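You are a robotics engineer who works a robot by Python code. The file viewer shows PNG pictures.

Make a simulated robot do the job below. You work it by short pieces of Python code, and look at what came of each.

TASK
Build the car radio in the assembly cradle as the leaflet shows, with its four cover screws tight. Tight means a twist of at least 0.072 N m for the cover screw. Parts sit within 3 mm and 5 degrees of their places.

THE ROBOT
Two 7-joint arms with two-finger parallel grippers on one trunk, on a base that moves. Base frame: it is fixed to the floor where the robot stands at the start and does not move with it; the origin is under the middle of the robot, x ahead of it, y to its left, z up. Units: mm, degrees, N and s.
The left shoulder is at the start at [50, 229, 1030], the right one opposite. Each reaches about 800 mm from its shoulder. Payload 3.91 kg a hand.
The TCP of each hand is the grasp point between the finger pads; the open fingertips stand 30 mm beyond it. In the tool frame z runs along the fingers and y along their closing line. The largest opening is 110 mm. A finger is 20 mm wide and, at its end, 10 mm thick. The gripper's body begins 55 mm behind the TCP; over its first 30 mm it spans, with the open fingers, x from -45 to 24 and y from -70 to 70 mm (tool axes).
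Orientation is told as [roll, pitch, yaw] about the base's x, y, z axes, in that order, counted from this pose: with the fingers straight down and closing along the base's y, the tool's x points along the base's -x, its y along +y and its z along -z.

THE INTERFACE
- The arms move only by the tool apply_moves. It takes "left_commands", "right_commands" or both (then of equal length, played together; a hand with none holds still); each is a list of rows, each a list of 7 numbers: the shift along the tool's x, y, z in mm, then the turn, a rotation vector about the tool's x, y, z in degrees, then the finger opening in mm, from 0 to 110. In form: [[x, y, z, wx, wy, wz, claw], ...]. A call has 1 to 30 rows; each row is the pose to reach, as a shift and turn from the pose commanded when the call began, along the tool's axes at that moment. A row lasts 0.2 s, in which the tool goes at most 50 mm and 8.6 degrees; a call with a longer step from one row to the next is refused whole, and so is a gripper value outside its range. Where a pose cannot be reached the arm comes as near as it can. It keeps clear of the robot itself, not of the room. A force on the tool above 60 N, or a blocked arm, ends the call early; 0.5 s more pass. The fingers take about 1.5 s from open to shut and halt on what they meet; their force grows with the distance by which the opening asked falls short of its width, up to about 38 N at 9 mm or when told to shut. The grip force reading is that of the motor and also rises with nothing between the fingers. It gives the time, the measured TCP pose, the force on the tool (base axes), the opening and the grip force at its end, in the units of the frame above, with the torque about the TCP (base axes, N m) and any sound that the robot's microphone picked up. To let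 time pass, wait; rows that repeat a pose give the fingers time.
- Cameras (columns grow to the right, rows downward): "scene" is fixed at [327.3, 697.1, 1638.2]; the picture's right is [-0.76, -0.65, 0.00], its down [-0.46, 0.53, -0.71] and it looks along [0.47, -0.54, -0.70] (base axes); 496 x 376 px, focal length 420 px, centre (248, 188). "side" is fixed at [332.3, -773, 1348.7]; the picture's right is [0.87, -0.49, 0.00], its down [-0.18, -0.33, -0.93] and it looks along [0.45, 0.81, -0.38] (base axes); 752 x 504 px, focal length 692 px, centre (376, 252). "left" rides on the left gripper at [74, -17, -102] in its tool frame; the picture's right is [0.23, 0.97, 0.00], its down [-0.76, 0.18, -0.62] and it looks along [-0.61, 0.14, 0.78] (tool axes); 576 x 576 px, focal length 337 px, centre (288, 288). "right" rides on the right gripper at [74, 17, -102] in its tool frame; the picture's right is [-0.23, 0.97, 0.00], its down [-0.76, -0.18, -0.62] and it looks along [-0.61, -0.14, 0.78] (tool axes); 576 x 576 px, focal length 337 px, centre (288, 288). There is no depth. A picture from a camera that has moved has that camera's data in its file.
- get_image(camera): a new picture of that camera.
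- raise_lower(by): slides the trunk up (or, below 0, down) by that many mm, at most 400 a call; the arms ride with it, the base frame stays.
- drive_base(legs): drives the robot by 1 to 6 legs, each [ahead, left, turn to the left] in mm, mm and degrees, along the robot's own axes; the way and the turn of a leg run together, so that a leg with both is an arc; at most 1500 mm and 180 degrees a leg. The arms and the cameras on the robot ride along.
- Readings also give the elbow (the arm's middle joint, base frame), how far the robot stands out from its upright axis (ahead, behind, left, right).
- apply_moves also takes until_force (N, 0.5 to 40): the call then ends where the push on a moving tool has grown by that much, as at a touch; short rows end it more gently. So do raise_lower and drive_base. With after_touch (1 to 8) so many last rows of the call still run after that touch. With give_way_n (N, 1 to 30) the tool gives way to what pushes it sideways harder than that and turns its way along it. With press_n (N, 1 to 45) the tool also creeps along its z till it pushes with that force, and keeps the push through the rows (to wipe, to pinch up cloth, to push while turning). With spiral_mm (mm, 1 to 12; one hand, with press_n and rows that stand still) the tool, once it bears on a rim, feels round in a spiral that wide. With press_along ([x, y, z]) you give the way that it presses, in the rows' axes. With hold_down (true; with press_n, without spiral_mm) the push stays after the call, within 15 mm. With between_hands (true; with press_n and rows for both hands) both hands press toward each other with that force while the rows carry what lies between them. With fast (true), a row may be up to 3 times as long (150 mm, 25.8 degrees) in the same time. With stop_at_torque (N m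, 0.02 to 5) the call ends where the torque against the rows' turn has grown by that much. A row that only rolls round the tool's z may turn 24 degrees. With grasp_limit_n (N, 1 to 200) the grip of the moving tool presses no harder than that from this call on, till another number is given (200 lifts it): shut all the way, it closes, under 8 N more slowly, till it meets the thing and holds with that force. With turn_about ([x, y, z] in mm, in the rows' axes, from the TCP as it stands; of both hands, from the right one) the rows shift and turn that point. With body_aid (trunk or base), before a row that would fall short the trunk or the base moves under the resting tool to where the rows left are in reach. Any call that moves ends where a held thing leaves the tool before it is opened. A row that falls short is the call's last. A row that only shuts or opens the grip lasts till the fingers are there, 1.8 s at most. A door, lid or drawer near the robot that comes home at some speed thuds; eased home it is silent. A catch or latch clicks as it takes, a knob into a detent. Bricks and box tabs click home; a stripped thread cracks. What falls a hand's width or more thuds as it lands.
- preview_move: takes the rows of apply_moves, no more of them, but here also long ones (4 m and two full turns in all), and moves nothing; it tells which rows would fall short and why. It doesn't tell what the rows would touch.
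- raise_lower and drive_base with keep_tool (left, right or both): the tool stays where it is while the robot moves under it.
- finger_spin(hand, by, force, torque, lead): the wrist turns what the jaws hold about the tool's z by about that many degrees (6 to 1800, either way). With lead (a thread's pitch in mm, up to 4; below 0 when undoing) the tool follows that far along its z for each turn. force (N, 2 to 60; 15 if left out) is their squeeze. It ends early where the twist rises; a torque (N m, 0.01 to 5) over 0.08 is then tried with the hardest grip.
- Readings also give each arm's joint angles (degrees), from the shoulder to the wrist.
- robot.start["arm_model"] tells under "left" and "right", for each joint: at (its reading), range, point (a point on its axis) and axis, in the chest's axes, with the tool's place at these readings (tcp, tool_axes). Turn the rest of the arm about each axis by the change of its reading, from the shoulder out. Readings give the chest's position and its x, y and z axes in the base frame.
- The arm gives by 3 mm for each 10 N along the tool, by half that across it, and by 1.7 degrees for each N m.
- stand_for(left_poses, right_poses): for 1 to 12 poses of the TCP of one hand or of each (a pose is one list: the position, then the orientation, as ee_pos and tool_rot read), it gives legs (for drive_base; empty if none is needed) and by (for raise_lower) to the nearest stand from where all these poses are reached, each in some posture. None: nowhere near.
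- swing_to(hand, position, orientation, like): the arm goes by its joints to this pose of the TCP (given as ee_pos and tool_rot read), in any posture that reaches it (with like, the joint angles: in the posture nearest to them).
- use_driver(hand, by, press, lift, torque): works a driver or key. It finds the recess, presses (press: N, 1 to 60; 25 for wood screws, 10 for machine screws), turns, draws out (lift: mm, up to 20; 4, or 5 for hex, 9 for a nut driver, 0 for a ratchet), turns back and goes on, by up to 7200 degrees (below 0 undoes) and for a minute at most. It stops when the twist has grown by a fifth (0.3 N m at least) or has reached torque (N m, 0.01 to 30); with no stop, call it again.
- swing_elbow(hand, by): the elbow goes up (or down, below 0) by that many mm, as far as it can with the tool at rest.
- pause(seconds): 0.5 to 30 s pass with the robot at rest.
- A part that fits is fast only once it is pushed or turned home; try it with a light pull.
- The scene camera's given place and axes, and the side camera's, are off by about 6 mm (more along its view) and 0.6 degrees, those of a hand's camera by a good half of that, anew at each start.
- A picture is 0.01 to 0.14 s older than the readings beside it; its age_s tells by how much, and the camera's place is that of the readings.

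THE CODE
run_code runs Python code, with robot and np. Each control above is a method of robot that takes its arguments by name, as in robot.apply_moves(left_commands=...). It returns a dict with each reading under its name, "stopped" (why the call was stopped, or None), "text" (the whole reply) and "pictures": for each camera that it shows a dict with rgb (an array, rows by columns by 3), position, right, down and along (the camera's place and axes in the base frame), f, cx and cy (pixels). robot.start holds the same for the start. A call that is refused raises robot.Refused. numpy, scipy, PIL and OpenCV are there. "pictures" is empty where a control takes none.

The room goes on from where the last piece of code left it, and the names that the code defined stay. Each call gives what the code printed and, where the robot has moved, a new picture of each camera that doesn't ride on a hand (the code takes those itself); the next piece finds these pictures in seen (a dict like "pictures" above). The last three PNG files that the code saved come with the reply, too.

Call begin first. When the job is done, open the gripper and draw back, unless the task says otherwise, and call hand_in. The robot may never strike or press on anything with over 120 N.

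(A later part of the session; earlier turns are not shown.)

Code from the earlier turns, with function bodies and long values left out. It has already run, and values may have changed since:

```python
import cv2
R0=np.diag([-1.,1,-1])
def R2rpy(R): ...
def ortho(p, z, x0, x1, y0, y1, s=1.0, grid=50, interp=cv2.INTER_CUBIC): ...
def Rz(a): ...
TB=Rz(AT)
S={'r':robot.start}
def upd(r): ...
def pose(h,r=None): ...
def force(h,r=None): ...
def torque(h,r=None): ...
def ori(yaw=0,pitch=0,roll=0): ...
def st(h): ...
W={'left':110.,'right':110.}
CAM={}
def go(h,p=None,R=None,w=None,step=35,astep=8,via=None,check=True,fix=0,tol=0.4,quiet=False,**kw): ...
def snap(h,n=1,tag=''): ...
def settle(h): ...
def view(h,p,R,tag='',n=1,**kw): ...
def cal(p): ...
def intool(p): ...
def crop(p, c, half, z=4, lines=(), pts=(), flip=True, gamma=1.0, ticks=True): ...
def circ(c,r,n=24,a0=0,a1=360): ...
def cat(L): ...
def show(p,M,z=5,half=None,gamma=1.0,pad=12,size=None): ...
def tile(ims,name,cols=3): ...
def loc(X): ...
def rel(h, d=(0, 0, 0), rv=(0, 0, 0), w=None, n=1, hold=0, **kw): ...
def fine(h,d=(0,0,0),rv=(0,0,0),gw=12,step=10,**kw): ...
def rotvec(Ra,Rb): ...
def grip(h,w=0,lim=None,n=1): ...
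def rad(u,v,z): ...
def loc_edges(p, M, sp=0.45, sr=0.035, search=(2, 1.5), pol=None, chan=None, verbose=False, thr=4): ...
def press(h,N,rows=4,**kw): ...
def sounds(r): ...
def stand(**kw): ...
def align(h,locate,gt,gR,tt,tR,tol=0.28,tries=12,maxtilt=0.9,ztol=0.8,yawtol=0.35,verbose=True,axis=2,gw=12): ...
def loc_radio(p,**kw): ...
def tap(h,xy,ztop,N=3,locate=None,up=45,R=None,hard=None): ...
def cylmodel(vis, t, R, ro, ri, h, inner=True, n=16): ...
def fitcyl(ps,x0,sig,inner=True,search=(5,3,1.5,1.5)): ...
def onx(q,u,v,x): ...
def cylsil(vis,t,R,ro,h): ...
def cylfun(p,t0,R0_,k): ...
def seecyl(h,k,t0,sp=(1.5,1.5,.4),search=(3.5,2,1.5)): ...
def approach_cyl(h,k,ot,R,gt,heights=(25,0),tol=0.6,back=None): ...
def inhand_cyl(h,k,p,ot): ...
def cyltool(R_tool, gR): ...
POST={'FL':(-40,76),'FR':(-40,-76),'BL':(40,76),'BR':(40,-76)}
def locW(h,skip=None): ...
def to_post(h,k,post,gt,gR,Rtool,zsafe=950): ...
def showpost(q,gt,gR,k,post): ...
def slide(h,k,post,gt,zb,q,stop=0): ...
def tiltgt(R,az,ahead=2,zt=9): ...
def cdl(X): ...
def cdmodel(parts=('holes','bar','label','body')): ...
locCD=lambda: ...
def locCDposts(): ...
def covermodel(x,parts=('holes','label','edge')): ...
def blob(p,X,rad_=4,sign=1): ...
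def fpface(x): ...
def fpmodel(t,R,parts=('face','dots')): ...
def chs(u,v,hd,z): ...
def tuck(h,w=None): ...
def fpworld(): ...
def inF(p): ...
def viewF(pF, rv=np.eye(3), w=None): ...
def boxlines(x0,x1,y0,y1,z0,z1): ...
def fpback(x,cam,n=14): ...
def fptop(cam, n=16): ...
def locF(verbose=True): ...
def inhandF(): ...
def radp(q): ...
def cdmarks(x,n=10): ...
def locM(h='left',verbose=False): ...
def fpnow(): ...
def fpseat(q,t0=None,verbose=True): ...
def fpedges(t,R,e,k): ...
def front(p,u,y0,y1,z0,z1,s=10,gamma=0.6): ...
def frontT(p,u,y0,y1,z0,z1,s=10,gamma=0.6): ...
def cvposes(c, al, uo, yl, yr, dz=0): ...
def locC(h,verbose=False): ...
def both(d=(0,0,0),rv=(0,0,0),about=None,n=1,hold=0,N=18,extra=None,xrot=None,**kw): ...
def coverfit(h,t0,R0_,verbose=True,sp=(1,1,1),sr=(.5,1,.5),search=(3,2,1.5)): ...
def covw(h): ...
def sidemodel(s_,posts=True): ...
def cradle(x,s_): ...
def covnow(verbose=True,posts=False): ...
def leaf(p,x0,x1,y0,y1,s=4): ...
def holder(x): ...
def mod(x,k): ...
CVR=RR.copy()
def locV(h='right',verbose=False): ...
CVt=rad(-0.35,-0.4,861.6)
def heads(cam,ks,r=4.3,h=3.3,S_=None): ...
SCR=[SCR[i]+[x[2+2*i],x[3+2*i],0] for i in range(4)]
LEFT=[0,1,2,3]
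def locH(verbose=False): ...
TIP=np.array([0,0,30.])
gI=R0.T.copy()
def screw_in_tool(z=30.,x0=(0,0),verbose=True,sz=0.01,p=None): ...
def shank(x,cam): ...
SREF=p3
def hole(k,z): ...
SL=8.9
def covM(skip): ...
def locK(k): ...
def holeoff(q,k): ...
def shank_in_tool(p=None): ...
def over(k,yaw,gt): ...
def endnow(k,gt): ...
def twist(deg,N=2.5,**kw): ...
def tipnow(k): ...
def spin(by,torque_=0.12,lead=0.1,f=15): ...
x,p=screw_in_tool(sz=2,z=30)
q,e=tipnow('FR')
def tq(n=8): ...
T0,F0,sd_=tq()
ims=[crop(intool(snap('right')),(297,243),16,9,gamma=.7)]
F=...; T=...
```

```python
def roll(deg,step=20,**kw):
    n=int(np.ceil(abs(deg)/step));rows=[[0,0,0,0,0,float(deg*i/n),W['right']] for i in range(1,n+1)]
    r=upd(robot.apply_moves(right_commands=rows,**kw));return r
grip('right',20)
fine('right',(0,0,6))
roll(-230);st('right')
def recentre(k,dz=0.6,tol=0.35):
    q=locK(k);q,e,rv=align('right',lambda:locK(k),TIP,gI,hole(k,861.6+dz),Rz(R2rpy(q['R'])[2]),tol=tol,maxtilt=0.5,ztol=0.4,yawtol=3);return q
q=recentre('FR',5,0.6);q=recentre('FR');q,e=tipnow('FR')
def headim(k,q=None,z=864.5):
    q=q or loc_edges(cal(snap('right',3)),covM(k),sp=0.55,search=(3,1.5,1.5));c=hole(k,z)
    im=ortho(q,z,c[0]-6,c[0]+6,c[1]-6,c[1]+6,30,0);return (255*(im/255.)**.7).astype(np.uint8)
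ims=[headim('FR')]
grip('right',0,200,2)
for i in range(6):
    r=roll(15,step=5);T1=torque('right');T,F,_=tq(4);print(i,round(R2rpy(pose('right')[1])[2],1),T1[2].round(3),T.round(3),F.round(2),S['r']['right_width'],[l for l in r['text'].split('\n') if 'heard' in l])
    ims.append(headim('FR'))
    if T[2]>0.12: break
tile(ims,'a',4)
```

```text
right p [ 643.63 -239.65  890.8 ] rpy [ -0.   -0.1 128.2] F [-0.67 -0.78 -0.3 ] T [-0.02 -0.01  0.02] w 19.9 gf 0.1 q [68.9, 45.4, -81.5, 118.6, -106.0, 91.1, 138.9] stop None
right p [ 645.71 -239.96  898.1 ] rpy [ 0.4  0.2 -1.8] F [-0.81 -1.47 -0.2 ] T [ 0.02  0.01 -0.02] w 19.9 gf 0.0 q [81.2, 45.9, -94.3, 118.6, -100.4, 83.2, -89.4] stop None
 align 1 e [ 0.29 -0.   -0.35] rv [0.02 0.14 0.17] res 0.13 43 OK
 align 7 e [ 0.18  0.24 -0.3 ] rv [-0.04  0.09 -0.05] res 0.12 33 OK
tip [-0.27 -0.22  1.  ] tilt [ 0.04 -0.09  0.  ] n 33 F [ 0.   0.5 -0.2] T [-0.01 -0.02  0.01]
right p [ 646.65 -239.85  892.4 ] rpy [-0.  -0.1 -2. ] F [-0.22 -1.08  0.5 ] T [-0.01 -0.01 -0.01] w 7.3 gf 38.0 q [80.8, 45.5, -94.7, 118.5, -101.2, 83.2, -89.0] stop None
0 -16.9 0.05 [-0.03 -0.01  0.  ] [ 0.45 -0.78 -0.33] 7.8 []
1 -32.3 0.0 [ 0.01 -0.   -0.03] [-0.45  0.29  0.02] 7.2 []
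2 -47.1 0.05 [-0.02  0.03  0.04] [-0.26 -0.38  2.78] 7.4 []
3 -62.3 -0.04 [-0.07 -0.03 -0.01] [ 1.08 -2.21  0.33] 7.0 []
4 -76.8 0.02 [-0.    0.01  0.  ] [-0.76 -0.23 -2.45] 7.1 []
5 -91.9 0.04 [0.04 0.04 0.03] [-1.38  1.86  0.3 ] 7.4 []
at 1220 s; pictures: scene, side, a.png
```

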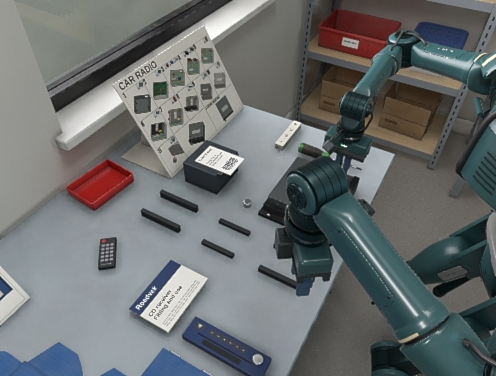

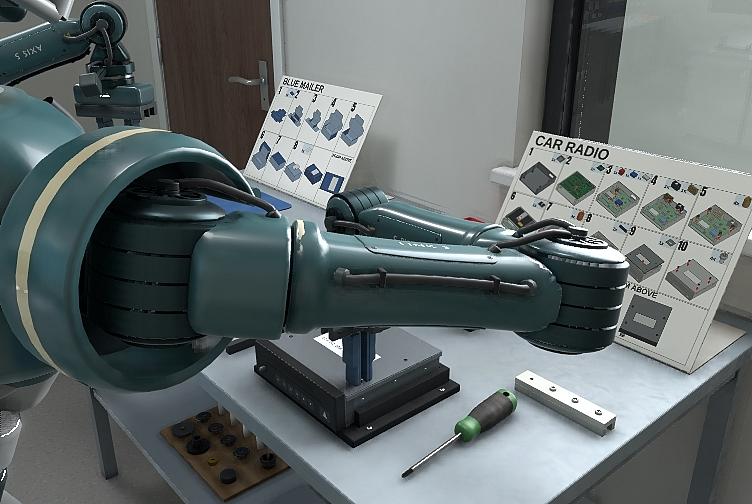

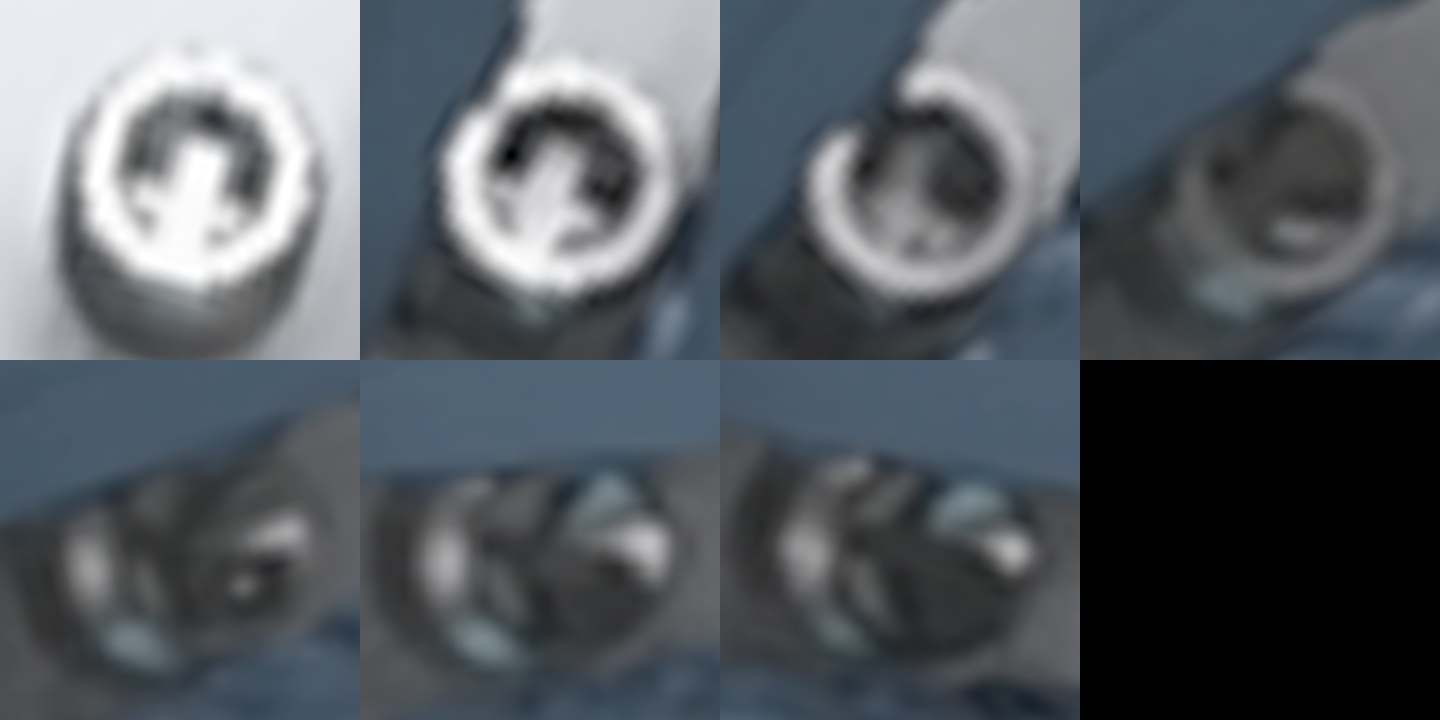

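```python
st('right')
grip('right',20,15)
fine('right',(0,0,25),step=8)
roll(-90);st('right')
q=recentre('FR',6,0.7)
im=headim('FR')
tile([ims[0],im],'a')
```

```text
right p [ 645.02 -238.81  893.9 ] rpy [ -0.3   0.2 -91.9] F [-1.35  1.39  0.7 ] T [0.05 0.05 0.04] w 7.4 gf 38.0 q [76.9, 45.9, -89.6, 118.5, -102.0, 86.3, 0.0] stop None
right p [ 646.41 -240.51  893.1 ] rpy [ -0.3   0.2 -92. ] F [-0.49  0.1  -1.4 ] T [-0.03  0.02 -0.03] w 20.6 gf 0.1 q [76.9, 45.9, -89.5, 118.3, -102.0, 86.3, -0.1] stop None
right p [ 645.46 -238.69  917.2 ] rpy [ 0.3  0.1 -2. ] F [0.1  0.49 0.2 ] T [ 0.01 -0.03  0.02] w 20.6 gf 0.0 q [82.7, 46.3, -90.7, 119.7, -97.3, 87.0, -89.4] stop None
 align 2 e [ 0.36  0.4  -0.08] rv [0.13 0.23 0.21] res 0.10 44 OK
at 1225 s; pictures: scene, side, a.png
```

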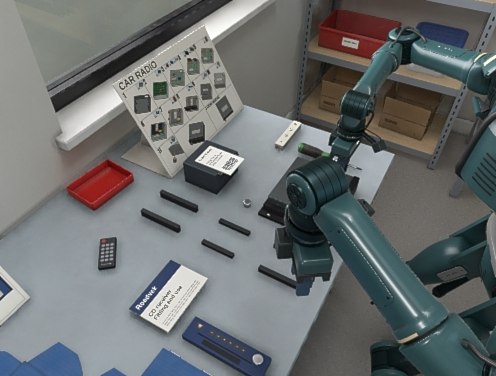

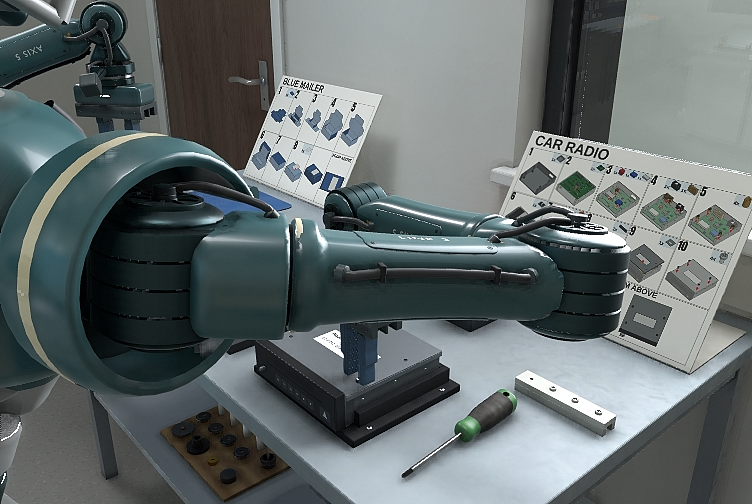

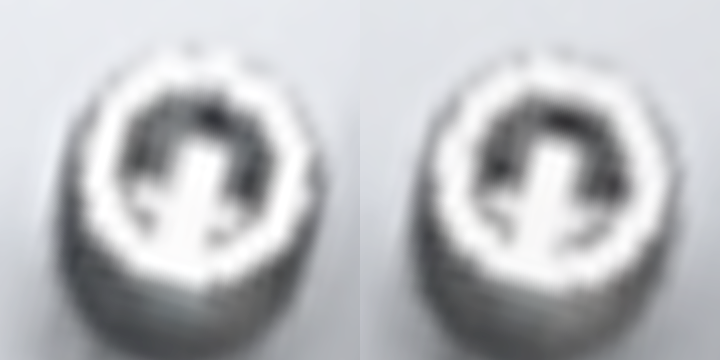

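```python
fine('right',(0,0,30),step=10);go('right',rad(0,0,925),ori(-90),w=100)
def boreview(ks):
    R=ori(-90);ims=[]
    for k in ks:
        hp=np.array(POST[k][:2],float);t=rad(hp[0],hp[1]+1,861.4+160)-R@CAM['right'][0];p=view('right',t,R,n=2)
        q=radp(loc_edges(cal(p),cat([covM('FR'),circ(CVt+CVR@[hp[0],hp[1],0],3.1,24)]),sp=0.6,search=(3,1.5,1.5)))
        im=ortho(q,859.3,hp[0]-5,hp[0]+5,hp[1]-5,hp[1]+5,36,0);cv2.circle(im,(180,180),int(2.15*36),(255,0,0),1);ims.append(im)
    tile(ims,'a',4)
boreview(['FL','BL','BR'])
def pick(i):
    global LEFT
    LEFT=list(range(i,4))
    p0=pose('right')[0]
    go('right',SCR[i]+[0,0,55],ori(0),w=17,via=[([p0[0],p0[1],935],None),([760,-290,940],ori(-20)),(SCR[i]+[-20,0,115],ori(0))],quiet=True);grip('right',17)
    q,e,rv=align('right',locH,TIP,gI,SCR[i]+[0,0,8.0],np.eye(3),tol=1,maxtilt=0.4,yawtol=1.5)
    for tr in range(3):
        q,e,rv=align('right',locH,TIP,gI,SCR[i]+[0,0,2.0],np.eye(3),tol=0.35,maxtilt=0.4,yawtol=1.5)
        r=fine('right',(0,0,-4),step=0.4,until_force=1.5)
        q=locH();e=q['t']+q['R']@TIP-SCR[i];print('tip',e.round(2),rotvec(R0,q['R']).round(2))
        x,p=screw_in_tool(z=30+max(e[2],0))
        if abs(x[0])<0.35 and abs(x[1])<0.6 and e[2]<0.6: break
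    else: return False
    grip('right',0,15,2)
    r=fine('right',(0,0,14),step=2);sounds(r)
    r=fine('right',(0,0,30),step=10);st('right')
    p=intool(snap('right',2));S['gt']=shank_in_tool(p);tile([crop(p,(297,238),25,10),crop(SREF,(297,238),25,10)],'b');return True
print(pick(1))
```

```text
right p [ 684.98 -162.6   924.8 ] rpy [ -0.2  -0.1 -90.4] F [ 0.31 -0.47 -0.5 ] T [-0.01  0.01 -0.01] w 100.0 gf 0.1 q [82.3, 30.7, -86.9, 102.1, -96.4, 90.8, -3.3] stop None
right p [ 873.44 -377.9   874.1 ] rpy [-0.1  0.2 -0.3] F [ 0.39 -0.08  0.  ] T [0.02 0.01 0.01] w 17.6 gf 0.1 q [77.5, 44.7, -86.6, 64.8, -95.6, 81.5, -144.4] stop None
 align 1 e [ 0.55 -0.37  0.25] rv [-0.03 -0.19  0.27] res 0.11 152 OK
 align 2 e [ 0.07 -0.05 -0.17] rv [-0.1  -0.23 -0.2 ] res 0.11 141 OK
STOP stopped in row 9 (right hand): the force on the tool changed by as much as was asked; the commanded pose now lies on the row's line, as far along as the tool got
tip [-0.26  0.19  0.1 ] [0.02 0.19 0.22]
fit [-0.2  -0.21 30.1 ] n [35] med px 0.16 inl 0.80
right p [ 870.83 -375.64  849.5 ] rpy [0.  0.2 0.2] F [-0.12 -0.59  0.3 ] T [ 0.01 -0.03 -0.01] w 8.2 gf 27.2 q [75.3, 43.8, -87.0, 63.6, -96.2, 79.0, -145.0] stop None
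[]
right p [ 870.38 -374.32  895.1 ] rpy [0.  0.2 0.2] F [-0.55 -0.2  -0.4 ] T [-0.   -0.01 -0.02] w 8.1 gf 27.8 q [79.3, 45.5, -85.8, 66.7, -95.4, 84.0, -143.9] stop None
shank end in tool [-0.26  0.07] 16 0.02
True
at 1247 s; pictures: scene, side, a.png, b.png
```

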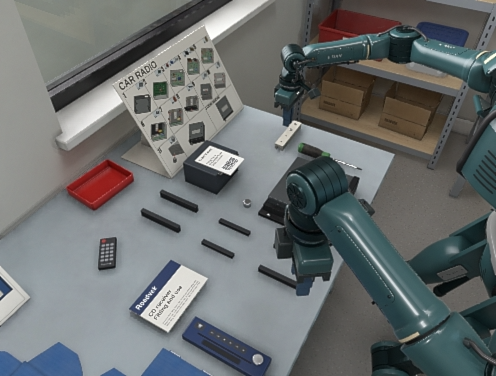

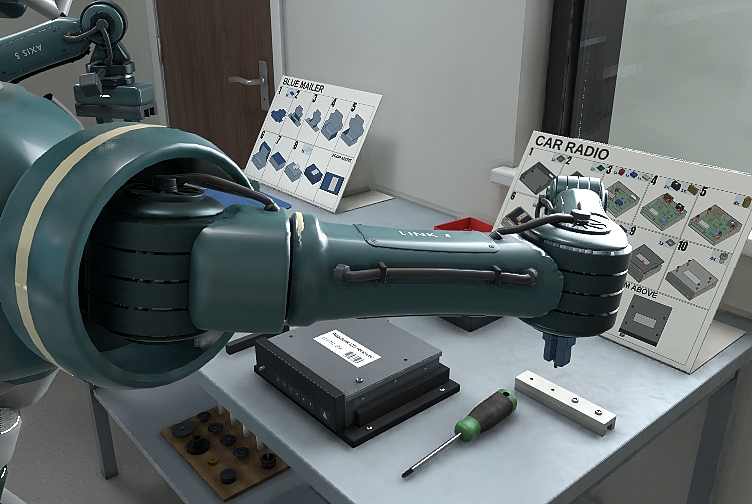

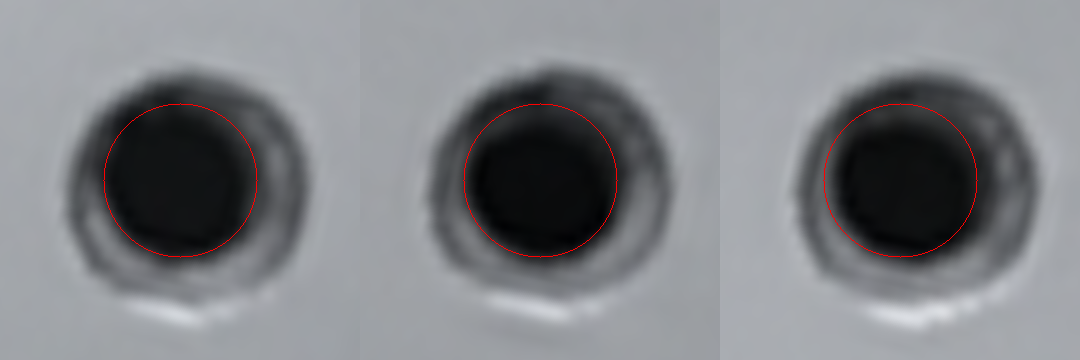

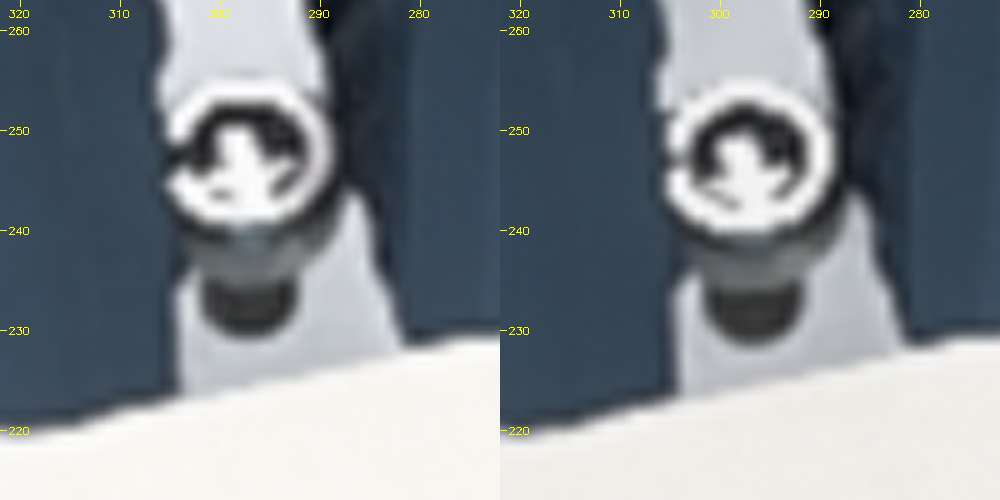

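```python
def place(k,yaw,deg=240):
    gt=S['gt']
    go('right',hole(k,861.6+30+SL+22),ori(yaw),via=[([840,-340,935],ori(0)),(hole(k,940),ori(yaw))],quiet=True);settle('right');st('right')
    gt=shank_in_tool();S['gt']=gt
    q=over(k,yaw,gt)
    if not q['ok'] : print('not aligned');return False
    r=fine('right',(0,0,-9),step=0.5,until_force=1.8);q,e=endnow(k,gt)
    if e[2]>-4.5: print('high');return False
    r=press('right',2.5,4);q,e0=endnow(k,gt)
    r=twist(deg/2);q,e=endnow(k,gt);r=twist(deg/2);q,e=endnow(k,gt)
    r=fine('right',(0,0,1.5),step=0.3,until_force=2.5);q,e=endnow(k,gt)
    return bool(r['stopped']) and e[2]<e0[2]-0.2
print(place('BL',30))
```

```text
right p [726.82 -90.14 920.9 ] rpy [ 0.2  0.1 29.9] F [ 1.  -0.1 -0.4] T [0.01 0.02 0.02] w 8.1 gf 27.6 q [81.7, 16.1, -87.2, 80.8, -97.7, 89.2, -130.1] stop None
shank end in tool [-0.26  0.04] 16 0.01
 align 1 e [ 0.38  0.27 -0.18] rv [-0.14 -0.29  0.16] res 0.20 74 OK
hole offset [0.13 0.22 3.04] 24
 align 12 e [ 0.68  0.27 -0.14] rv [-0.14 -0.23  0.14] res 0.13 73 NOT ALIGNED
not aligned
False
at 1259 s; pictures: scene, side, a.png
```

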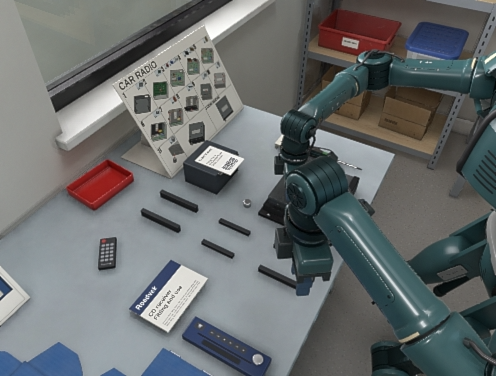

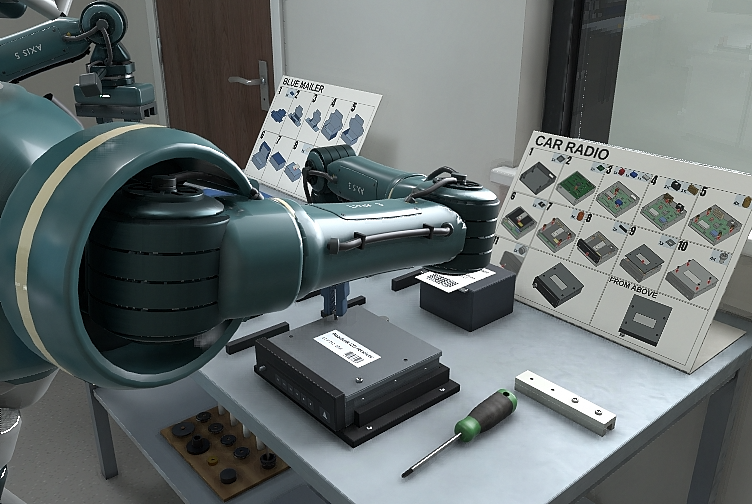

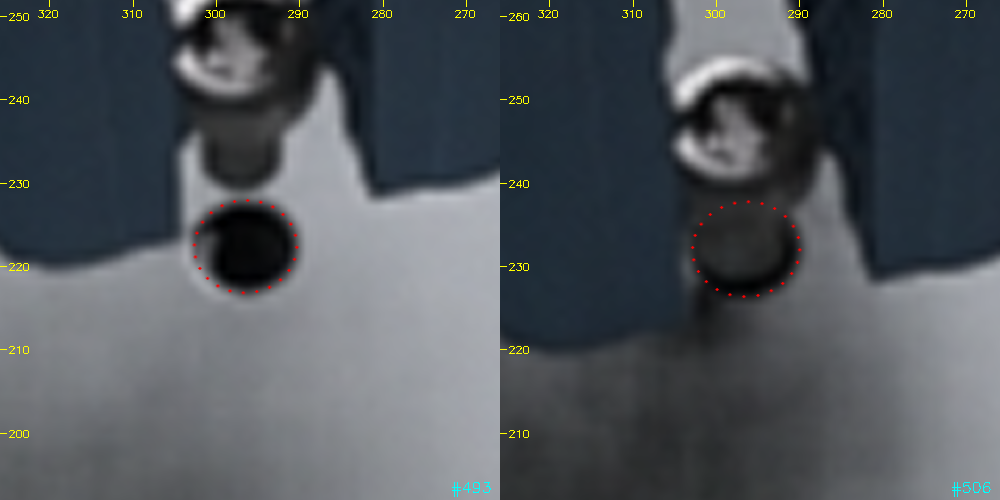

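```python
def finish(k,yaw,deg=240):
    gt=S['gt']
    for tr in range(4):
        q,e,rv=align('right',lambda:locK(k),gt,gI,hole(k,861.6+1.2)+S['o'],Rz(yaw),tol=0.35,maxtilt=0.9,yawtol=6)
        if q['ok']: break
        fine('right',(1.5,1,2),(0,0,-2));yaw-=2
    else: return False
    r=fine('right',(0,0,-9),step=0.5,until_force=1.8);q,e=endnow(k,gt)
    if e[2]>-4.5: print('high');return False
    r=press('right',2.5,4);q,e0=endnow(k,gt)
    r=twist(deg/2);q,e=endnow(k,gt);r=twist(deg/2);q,e=endnow(k,gt)
    r=fine('right',(0,0,1.5),step=0.3,until_force=2.5);q,e=endnow(k,gt)
    tile([crop(q,(297,238),25,10,gamma=.6)],'a')
    return bool(r['stopped']) and e[2]<e0[2]-0.2
print(finish('BL',30))
```

```text
align 1 e [-0.25 -0.11 -0.14] rv [-0.07 -0.25  0.16] res 0.13 71 OK
STOP stopped in row 15 (right hand): the force on the tool changed by as much as was asked; the commanded pose now lies on the row's line, as far along as the tool got
end [-0.28 -0.17 -5.58] n 70 F [-0.9  0.2 -0.6] T [-0.03  0.03  0.01]
right p [725.98 -87.22 894.8 ] rpy [ 0.2  0.1 29.9] F [-0.28 -1.88  4.2 ] T [-0.01 -0.02  0.01] w 8.1 gf 26.4 q [79.5, 15.3, -88.7, 79.2, -99.5, 86.6, -130.6] stop None
[]
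end [-0.3  -0.16 -5.6 ] n 70 F [-0.3 -1.9  4.2] T [-0.01 -0.02  0.01]
[]
right p [725.79 -87.69 894.5 ] rpy [ -0.2   0.2 -90.4] F [-0.16  0.75  3.  ] T [0.02 0.03 0.  ] w 8.1 gf 26.5 q [75.4, 15.2, -82.8, 79.3, -104.1, 90.4, -11.2] stop None
end [-0.24 -0.73 -6.23] n 45 F [-0.2  0.7  3. ] T [0.02 0.03 0.  ]
[]
right p [725.18 -88.18 893.4 ] rpy [ -0.2  -0.5 149.7] F [-0.06  0.22  3.  ] T [0.03 0.05 0.03] w 8.1 gf 26.9 q [69.4, 14.0, -74.0, 79.5, -111.4, 96.0, 106.9] stop None
end [-0.25 -0.35 -6.75] n 65 F [-0.1  0.2  3. ] T [0.03 0.05 0.03]
STOP stopped in row 6 (right hand): the force on the tool changed by as much as was asked; the commanded pose now lies on the row's line, as far along as the tool got
end [-0.3  -0.32 -6.68] n 65 F [ 0.   0.  -0.4] T [-0.01 -0.01 -0.03]
True
at 1269 s; pictures: scene, side, a.png
```

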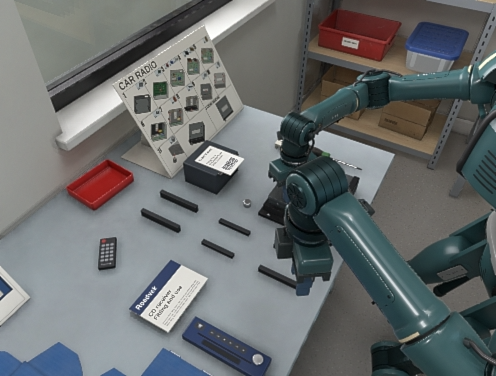

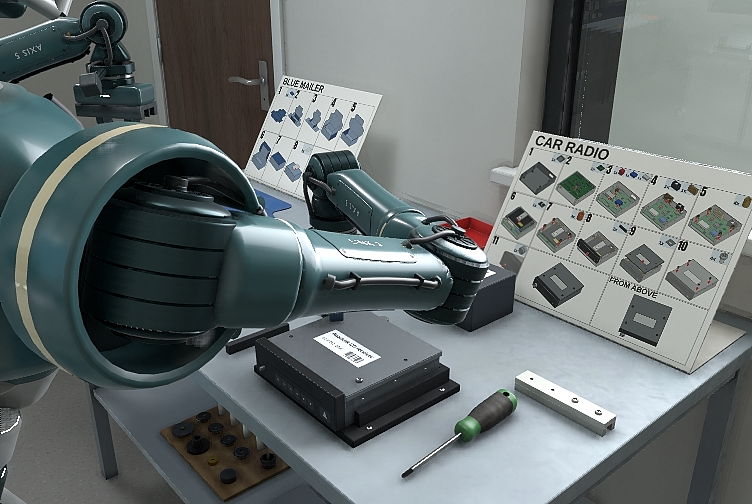

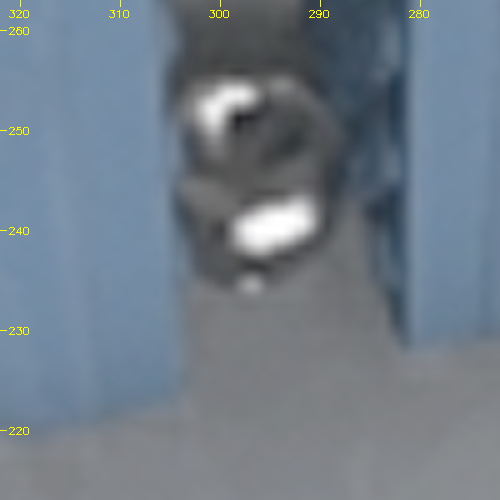

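```python
def rundown(k):
    print('elbow',TB.T@S['r']['right_elbow'])
    r=spin(720,0.08,0.65);print('elbow',TB.T@S['r']['right_elbow'])
    upd(robot.swing_elbow(hand='right',by=60));q,e=tipnow(k)
    if not r['stopped']:
        if e[2]<0.25 or e[2]>1.2 or np.abs(e[:2]).max()>0.7: recentre(k,0.7,0.45)
        r=spin(720,0.08,0.02);upd(robot.swing_elbow(hand='right',by=60));q,e=tipnow(k)
    x,p=screw_in_tool(sz=2,z=30)
    tile([show(p,S['M'],size=500,half=30,gamma=.6)],'a');return r
r=rundown('BL')
```

```text
elbow [ 637.61 -375.23 1060.2 ]
['fingers rolled: 720.0', 'strokes: 6']
right p [726.02 -88.55 890.6 ] rpy [  -0.8   -0.1 -170.2] F [-0.08  0.63  0.9 ] T [-0.01 -0.01  0.01] w 14.9 gf 0.1 q [74.9, 15.5, -82.5, 79.5, -104.4, 89.9, 68.5] stop None
elbow [ 646.6  -381.23 1081.  ]
tip [ 0.61 -0.47 -0.07] tilt [ 0.81  0.28 -0.  ] n 51 F [ 0.5 -0.   1.4] T [-0.05 -0.03  0.  ]
 align 12 e [-1.03  0.21 -0.54] rv [0.11 0.09 0.07] res 0.10 54 NOT ALIGNED
['fingers rolled: 558.0', 'strokes: 5', 'stopped: the twist at the wrist rose to the torque asked for']
right p [725.92 -88.53 893.1 ] rpy [  0.1   0.7 169. ] F [-0.31 -0.04  0.  ] T [ 0.04 -0.03 -0.01] w 14.8 gf 0.0 q [82.3, 15.2, -93.1, 79.7, -97.1, 83.9, 91.3] stop the twist at the wrist rose to the torque asked for
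tip [ 0.98 -0.83  0.72] tilt [-0.26 -0.7  -0.  ] n 43 F [-0.5 -0.6  0.7] T [ 0.03 -0.01 -0.02]
fit [-0.84 -0.31 30.59] n [36] med px 0.14 inl 0.89
at 1369 s; pictures: scene, side, a.png
```

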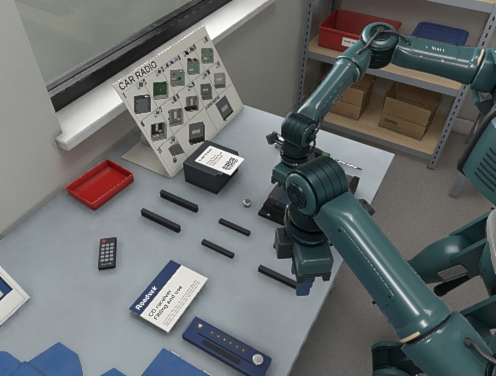

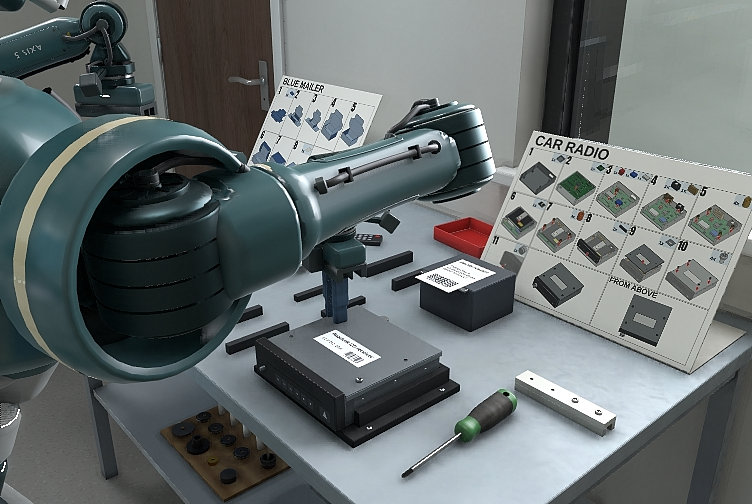

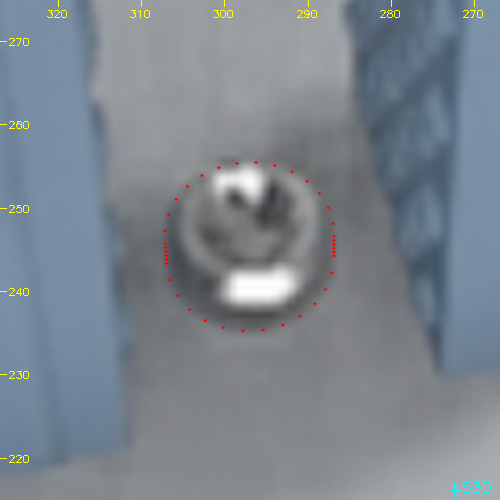

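```python
def leave():
    grip('right',20,15);fine('right',(0,0,30),step=8)
    q7=S['r']['right_joint angles'][6];roll(-(q7+80));st('right')
def place(k,yaw,deg=240):
    go('right',hole(k,861.6+30+SL+22),ori(yaw),via=[([840,-340,935],ori(0)),(hole(k,940),ori(yaw))],quiet=True);settle('right');st('right')
    gt=shank_in_tool();S['gt']=gt
    q,e,rv=align('right',lambda:locK(k),gt,gI,hole(k,861.6+11),Rz(yaw),tol=0.8,maxtilt=0.4,yawtol=3)
    x=holeoff(q,k);print('hole offset',x,S['fit']['n']);S['o']=np.array([x[0],x[1],0])
    if np.abs(S['o']).max()>0.7: return False
    return finish(k,yaw,deg)
leave()
ok=pick(2);print(ok)
if ok: ok=place('BR',-10,220);print(ok)
```

```text
right p [726.02 -88.04 892.4 ] rpy [  0.1   0.7 169. ] F [0.28 0.35 0.8 ] T [ 0.02  0.01 -0.03] w 19.6 gf 0.1 q [93.9, 12.4, -111.4, 79.3, -82.9, 70.8, 91.2] stop None
right p [726.16 -87.86 922.9 ] rpy [ -0.1  -0.7 -19.7] F [-0.37 -0.33  0.9 ] T [-0.02 -0.02 -0.02] w 19.6 gf 0.0 q [93.1, 14.4, -103.5, 80.6, -85.6, 78.0, -79.7] stop None
right p [ 869.97 -411.27  873.9 ] rpy [ 0.1 -0.1 -0.1] F [-0.37  0.18  0.4 ] T [ 0.01 -0.   -0.02] w 16.8 gf 0.0 q [86.0, 48.1, -104.2, 65.6, -85.2, 73.1, -147.7] stop None
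 align 1 e [ 0.28  0.34 -0.59] rv [-0.13  0.08  0.07] res 0.12 116 OK
 align 2 e [-0.33  0.15  0.2 ] rv [-0.13  0.12  0.08] res 0.13 105 OK
STOP stopped in row 8 (right hand): the force on the tool changed by as much as was asked; the commanded pose now lies on the row's line, as far along as the tool got
tip [-0.05  0.6   0.08] [ 0.1  -0.04 -0.05]
fit [ 0.11 -0.58 30.08] n [33] med px 0.16 inl 0.61
right p [ 871.62 -410.68  850.3 ] rpy [ 0.1 -0.1 -0.1] F [-0.16 -0.27 -0.3 ] T [-0.01  0.02 -0.04] w 8.3 gf 13.2 q [83.3, 46.7, -104.2, 63.2, -85.4, 70.8, -148.4] stop None
[]
right p [ 870.93 -412.08  893.1 ] rpy [ 0.1 -0.1 -0.1] F [-0.18 -0.37  0.7 ] T [ 0.01  0.01 -0.02] w 8.3 gf 13.3 q [87.8, 48.8, -103.1, 66.7, -85.4, 75.8, -147.2] stop None
shank end in tool [0.   0.04] 16 0.05
True
right p [ 724.88 -239.91  922.1 ] rpy [ -0.   -0.2 -10. ] F [-0.67  0.75 -0.5 ] T [ 0.01 -0.    0.  ] w 8.3 gf 12.7 q [93.0, 41.9, -103.7, 102.3, -90.4, 78.1, -94.6] stop None
shank end in tool [-0.    0.03] 16 0.05
 align 1 e [ 0.41 -0.05  0.32] rv [ 0.01  0.21 -0.02] res 0.15 65 OK
hole offset [-0.01 -0.31  3.02] 24
 align 12 e [ 0.39 -0.09 -0.12] rv [ 0.39  0.35 -0.06] res 0.17 65 NOT ALIGNED
 align 3 e [ 0.34 -0.01  0.5 ] rv [-0.06  0.03 -0.22] res 0.17 65 OK
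STOP stopped in row 14 (right hand): the force on the tool changed by as much as was asked; the commanded pose now lies on the row's line, as far along as the tool got
end [-0.18 -0.26 -5.56] n 62 F [-0.5  0.4 -0.1] T [-0.01  0.01  0.02]
right p [ 725.43 -240.23  894.6 ] rpy [  0.1  -0.1 -11.9] F [-0.53 -0.61  1.8 ] T [-0.02  0.04 -0.01] w 8.3 gf 13.5 q [89.9, 41.3, -104.6, 101.1, -93.0, 75.6, -92.8] stop None
[]
end [-0.15 -0.19 -5.59] n 63 F [-0.5 -0.6  1.8] T [-0.02  0.04 -0.01]
[]
right p [ 726.74 -240.29  894.7 ] rpy [   0.    -0.3 -121.9] F [-1.98 -1.23  0.5 ] T [-0.03  0.05  0.01] w 8.3 gf 13.4 q [86.3, 41.7, -99.9, 100.9, -95.1, 78.8, 16.9] stop None
end [-0.1  -0.34 -6.02] n 67 F [-2.  -1.2  0.5] T [-0.03  0.05  0.01]
[]
right p [ 726.74 -239.78  894.4 ] rpy [  0.1  -0.2 127.8] F [-1.14  1.45  1.5 ] T [0.03 0.05 0.01] w 8.3 gf 13.7 q [81.5, 42.3, -93.7, 101.0, -97.9, 82.0, 126.7] stop None
end [-0.1   0.16 -7.08] n 37 F [-1.1  1.5  1.5] T [0.03 0.05 0.01]
STOP stopped in row 6 (right hand): the force on the tool changed by as much as was asked; the commanded pose now lies on the row's line, as far along as the tool got
end [-0.03  0.19 -7.04] n 38 F [-0.6  0.6  0.3] T [0.02 0.01 0.01]
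True
at 1408 s; pictures: scene, side, b.png, a.png
```

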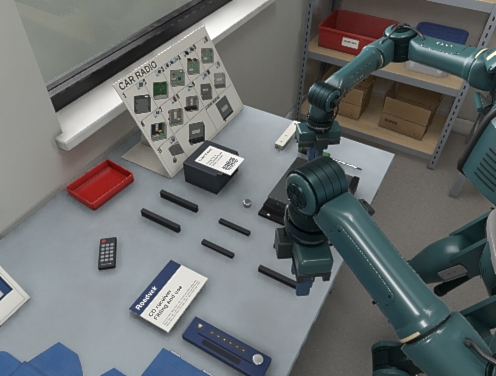

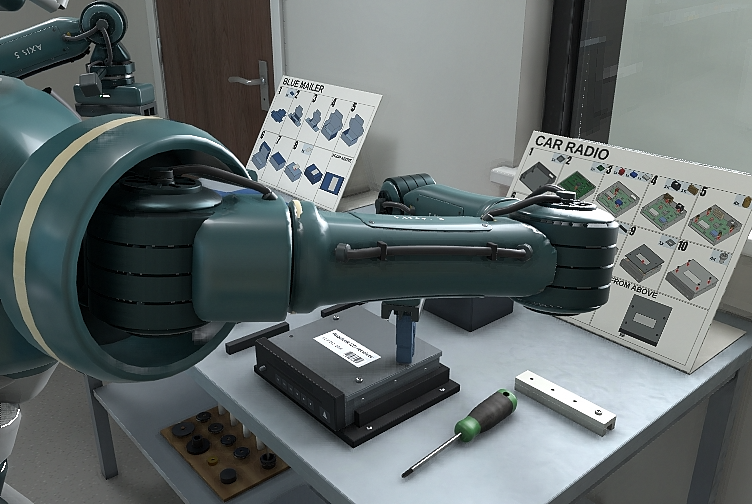

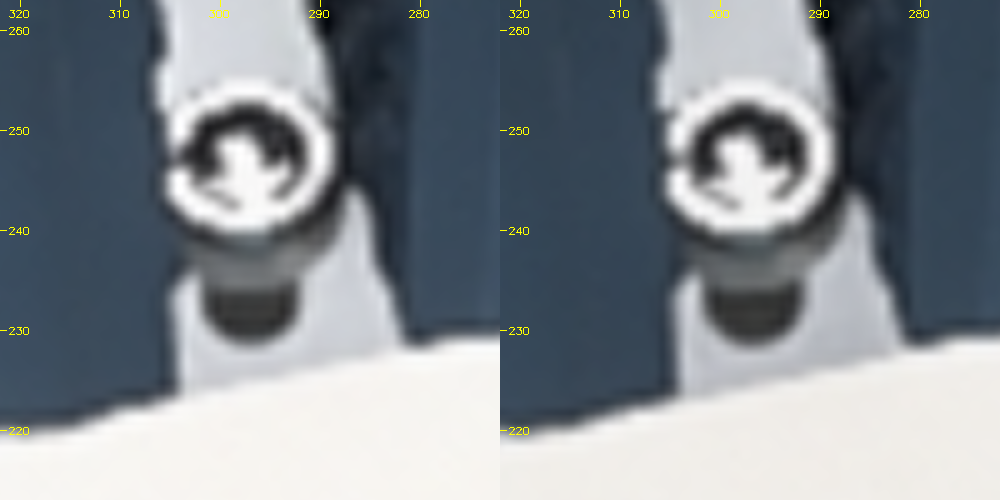

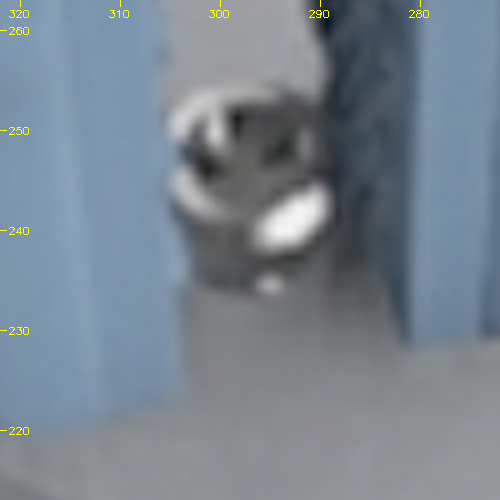

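```python
def elb():
    z=(TB.T@S['r']['right_elbow'])[2];print('elbow z',round(z))
    if z<1060: upd(robot.swing_elbow(hand='right',by=float(1095-z)))
def rundown(k):
    elb();r=spin(720,0.08,0.5);elb();q,e=tipnow(k)
    if not r['stopped']:
        if e[2]<0.2 or e[2]>1.3 or np.abs(e[:2]).max()>0.9: recentre(k,0.7,0.6)
        r=spin(720,0.08,0.02);elb();q,e=tipnow(k)
    x,p=screw_in_tool(sz=2,z=30)
    tile([show(p,S['M'],size=500,half=30,gamma=.6)],'a');return r
r=rundown('BR')
```

```text
elbow z 1129
['fingers rolled: 720.0', 'strokes: 5']
right p [ 725.47 -240.03  892.5 ] rpy [ -0.2  -0.4 127.4] F [ 0.92  0.02 -0.4 ] T [ 0.03 -0.01  0.  ] w 15.7 gf 0.0 q [60.3, 39.7, -66.0, 101.3, -111.1, 97.6, 123.2] stop None
elbow z 1049
tip [-0.53  0.06  0.49] tilt [ 0.39  0.07 -0.  ] n 40 F [ 0.3 -0.2  0. ] T [0.02 0.01 0.01]
['fingers rolled: 554.0', 'strokes: 5', 'stopped: the twist at the wrist rose to the torque asked for']
right p [ 725.02 -240.75  891.4 ] rpy [ -0.4   0.  108.9] F [ 0.51 -0.   -0.3 ] T [ 0.02 -0.02  0.02] w 15.7 gf 0.0 q [60.3, 39.6, -66.1, 101.5, -111.7, 97.9, 141.7] stop the twist at the wrist rose to the torque asked for
elbow z 1050
tip [-0.09 -0.88 -0.45] tilt [ 0.02 -0.35  0.  ] n 37 F [ 1.1 -0.1  0.9] T [-0.01  0.    0.  ]
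fit [-0.54 -0.01 29.94] n [33] med px 0.17 inl 0.88
at 1493 s; pictures: scene, side, a.png
```

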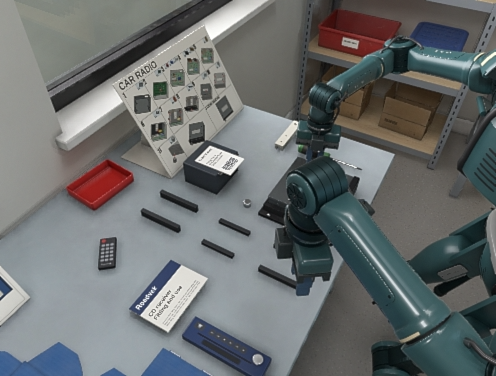

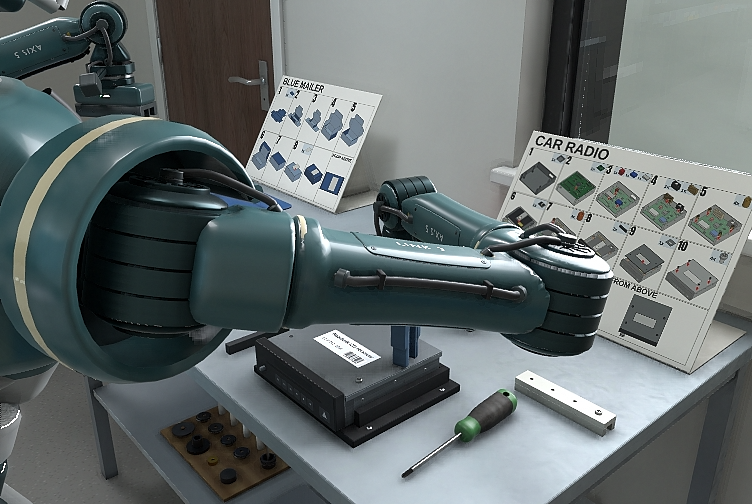

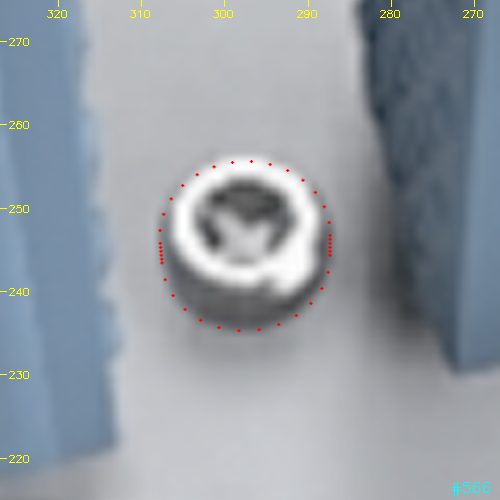

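```python
fine('right',(0,0,2));leave()
ok=pick(3);print(ok)
if ok: ok=place('FL',45,240);print(ok)
```

```text
right p [ 724.74 -239.58  893.7 ] rpy [ -0.4   0.  108.9] F [-1.22  0.04  0.3 ] T [-0.   -0.02  0.03] w 19.9 gf 0.0 q [72.6, 42.3, -82.2, 101.6, -103.6, 88.6, 144.7] stop None
right p [ 724.86 -240.52  922.6 ] rpy [  0.2  -0.2 -25.6] F [ 0.57 -0.22 -1.  ] T [0.02 0.04 0.01] w 19.9 gf 0.0 q [81.0, 43.0, -87.9, 102.5, -97.5, 87.3, -79.6] stop None
right p [ 872.69 -444.87  872.9 ] rpy [-0.4 -0.1 -0.2] F [-0.23  0.35 -0.4 ] T [-0.03  0.02 -0.01] w 16.6 gf 0.0 q [77.5, 51.5, -88.2, 64.4, -93.9, 79.5, -151.5] stop None
 align 1 e [-0.76 -0.08  0.29] rv [-0.13 -0.18  0.17] res 0.13 62 OK
 align 1 e [-0.   -0.14 -0.23] rv [-0.11 -0.22  0.15] res 0.16 53 OK
STOP stopped in row 8 (right hand): the force on the tool changed by as much as was asked; the commanded pose now lies on the row's line, as far along as the tool got
tip [0.1  0.18 0.14] [ 0.09  0.19 -0.19]
fit [ 0.15 -0.18 30.14] n [33] med px 0.09 inl 0.73
right p [ 870.88 -446.24  850.2 ] rpy [ 0.1  0.2 -0.2] F [0.14 0.18 0.2 ] T [ 0.01 -0.02  0.  ] w 7.9 gf 21.4 q [75.0, 50.6, -88.3, 62.4, -93.7, 77.0, -152.6] stop None
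[]
right p [ 870.92 -446.04  895.4 ] rpy [ 0.1  0.1 -0.2] F [ 1.02 -0.   -0.1 ] T [-0.01  0.    0.03] w 7.9 gf 20.6 q [79.3, 52.5, -87.1, 65.5, -93.5, 82.3, -151.5] stop None
shank end in tool [ 0.08 -0.03] 16 0.06
True
right p [647.03 -86.7  919.  ] rpy [ 0.1  0.1 45. ] F [-0.18  0.65  0.7 ] T [ 0.03 -0.02  0.04] w 7.9 gf 20.9 q [81.5, 17.0, -90.1, 96.7, -98.3, 88.4, -129.9] stop None
shank end in tool [ 0.09 -0.02] 16 0.06
 align 1 e [-0.66 -0.77 -0.3 ] rv [ 0.03 -0.1   0.06] res 0.17 59 OK
hole offset [0.13 0.36 3.02] 24
 align 2 e [-0.31 -0.2   0.36] rv [-0.   -0.1   0.03] res 0.13 56 OK
STOP stopped in row 14 (right hand): the force on the tool changed by as much as was asked; the commanded pose now lies on the row's line, as far along as the tool got
end [-0.12 -0.19 -5.78] n 53 F [-1.  -0.2  0.7] T [-0.01  0.01  0.02]
right p [647.24 -87.66 894.5 ] rpy [ 0.1  0.1 45. ] F [-0.12 -1.61  3.4 ] T [-0.01  0.02  0.02] w 7.9 gf 21.2 q [79.2, 16.8, -91.9, 95.7, -100.7, 86.0, -130.2] stop None
[]
end [-0.11 -0.18 -5.79] n 52 F [-0.1 -1.6  3.4] T [-0.01  0.02  0.02]
[]
right p [646.1  -88.25 893.3 ] rpy [ -0.4  -0.2 -75.4] F [-1.46 -3.17  0.9 ] T [-0.05  0.03 -0.01] w 7.9 gf 21.1 q [73.0, 16.5, -84.6, 95.5, -105.8, 92.2, -11.6] stop None
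end [ 0.05 -0.4  -6.44] n 38 F [-1.5 -3.2  0.9] T [-0.05  0.03 -0.01]
[]
right p [646.3  -88.29 893.2 ] rpy [  0.2  -0.4 164.5] F [-2.38 -1.66 -0.5 ] T [-0.06  0.06 -0.01] w 7.9 gf 20.6 q [63.8, 15.0, -73.8, 95.6, -114.2, 100.6, 105.4] stop None
end [-0.01 -0.09 -6.92] n 55 F [-2.4 -1.7 -0.5] T [-0.06  0.06 -0.01]
end [-0.1  -0.11 -6.94] n 55 F [-2.2 -1.4 -1. ] T [-0.01  0.07  0.03]
False
at 1526 s; pictures: scene, side, b.png, a.png
```

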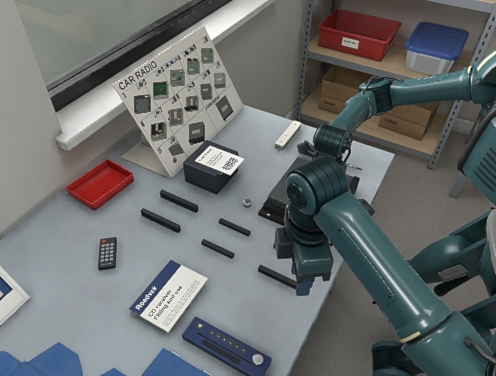

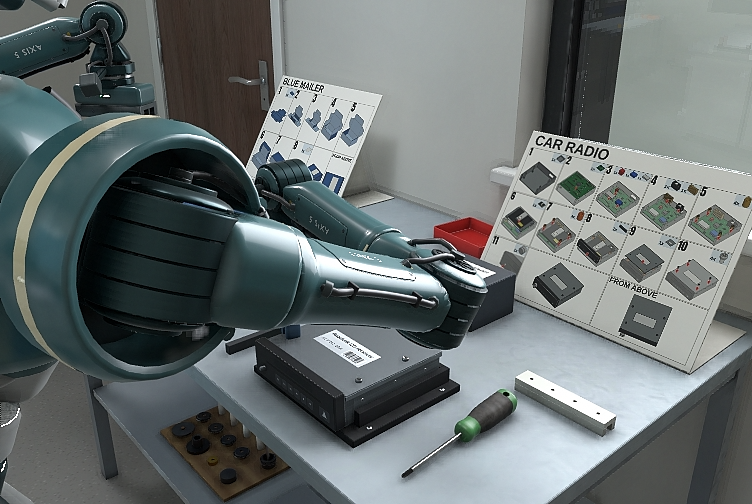

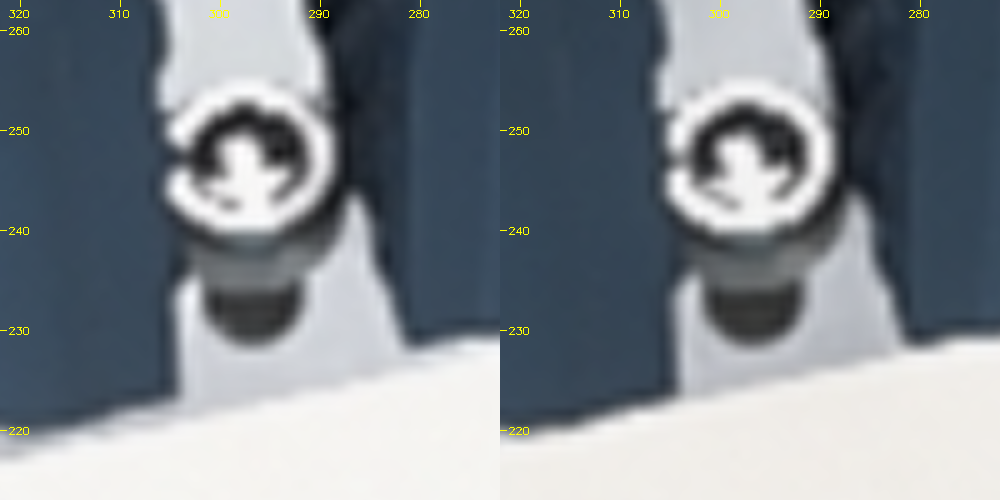

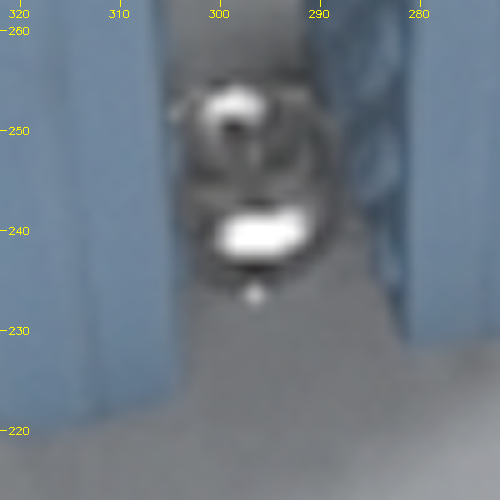

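```python
r=fine('right',(0,0,1.5),step=0.3,until_force=2.0);q,e=endnow('FL',S['gt'])
if r['stopped'] or e[2]<-6.5:
    r=rundown('FL')
```

```text
STOP stopped in row 4 (right hand): the force on the tool changed by as much as was asked; the commanded pose now lies on the row's line, as far along as the tool got
end [-0.03 -0.13 -6.9 ] n 53 F [-0.1 -1.5 -0.6] T [-0.01 -0.01 -0.01]
elbow z 1036
['fingers rolled: 720.0', 'strokes: 5']
right p [646.44 -87.09 891.9 ] rpy [ -0.2  -0.9 164.1] F [-0.18 -0.37 -0.1 ] T [0.02 0.04 0.01] w 15.2 gf 0.0 q [71.7, 16.9, -83.3, 95.7, -106.5, 92.4, 108.5] stop None
elbow z 1072
tip [1.28 0.13 0.18] tilt [ 0.43  0.8  -0.  ] n 36 F [-0.2 -0.4 -0.1] T [0.02 0.04 0.01]
 align 6 e [ 0.47 -0.21 -0.38] rv [ 0.15 -0.11 -0.01] res 0.22 54 OK
['fingers rolled: 515.0', 'strokes: 5', 'stopped: the twist at the wrist rose to the torque asked for']
right p [646.3  -87.27 891.4 ] rpy [   0.    -0.6 -150.5] F [-0.37 -0.33 -0.2 ] T [-0.01 -0.01 -0.01] w 14.6 gf 0.0 q [73.7, 16.6, -85.7, 95.4, -105.0, 91.3, 63.7] stop the twist at the wrist rose to the torque asked for
elbow z 1081
tip [0.36 0.17 0.46] tilt [-0.31  0.52  0.  ] n 65 F [-0.4 -0.3 -0.2] T [-0.01 -0.01 -0.01]
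fit [-0.09 -0.03 30.51] n [26] med px 0.13 inl 0.65
at 1611 s; pictures: scene, side, a.png
```

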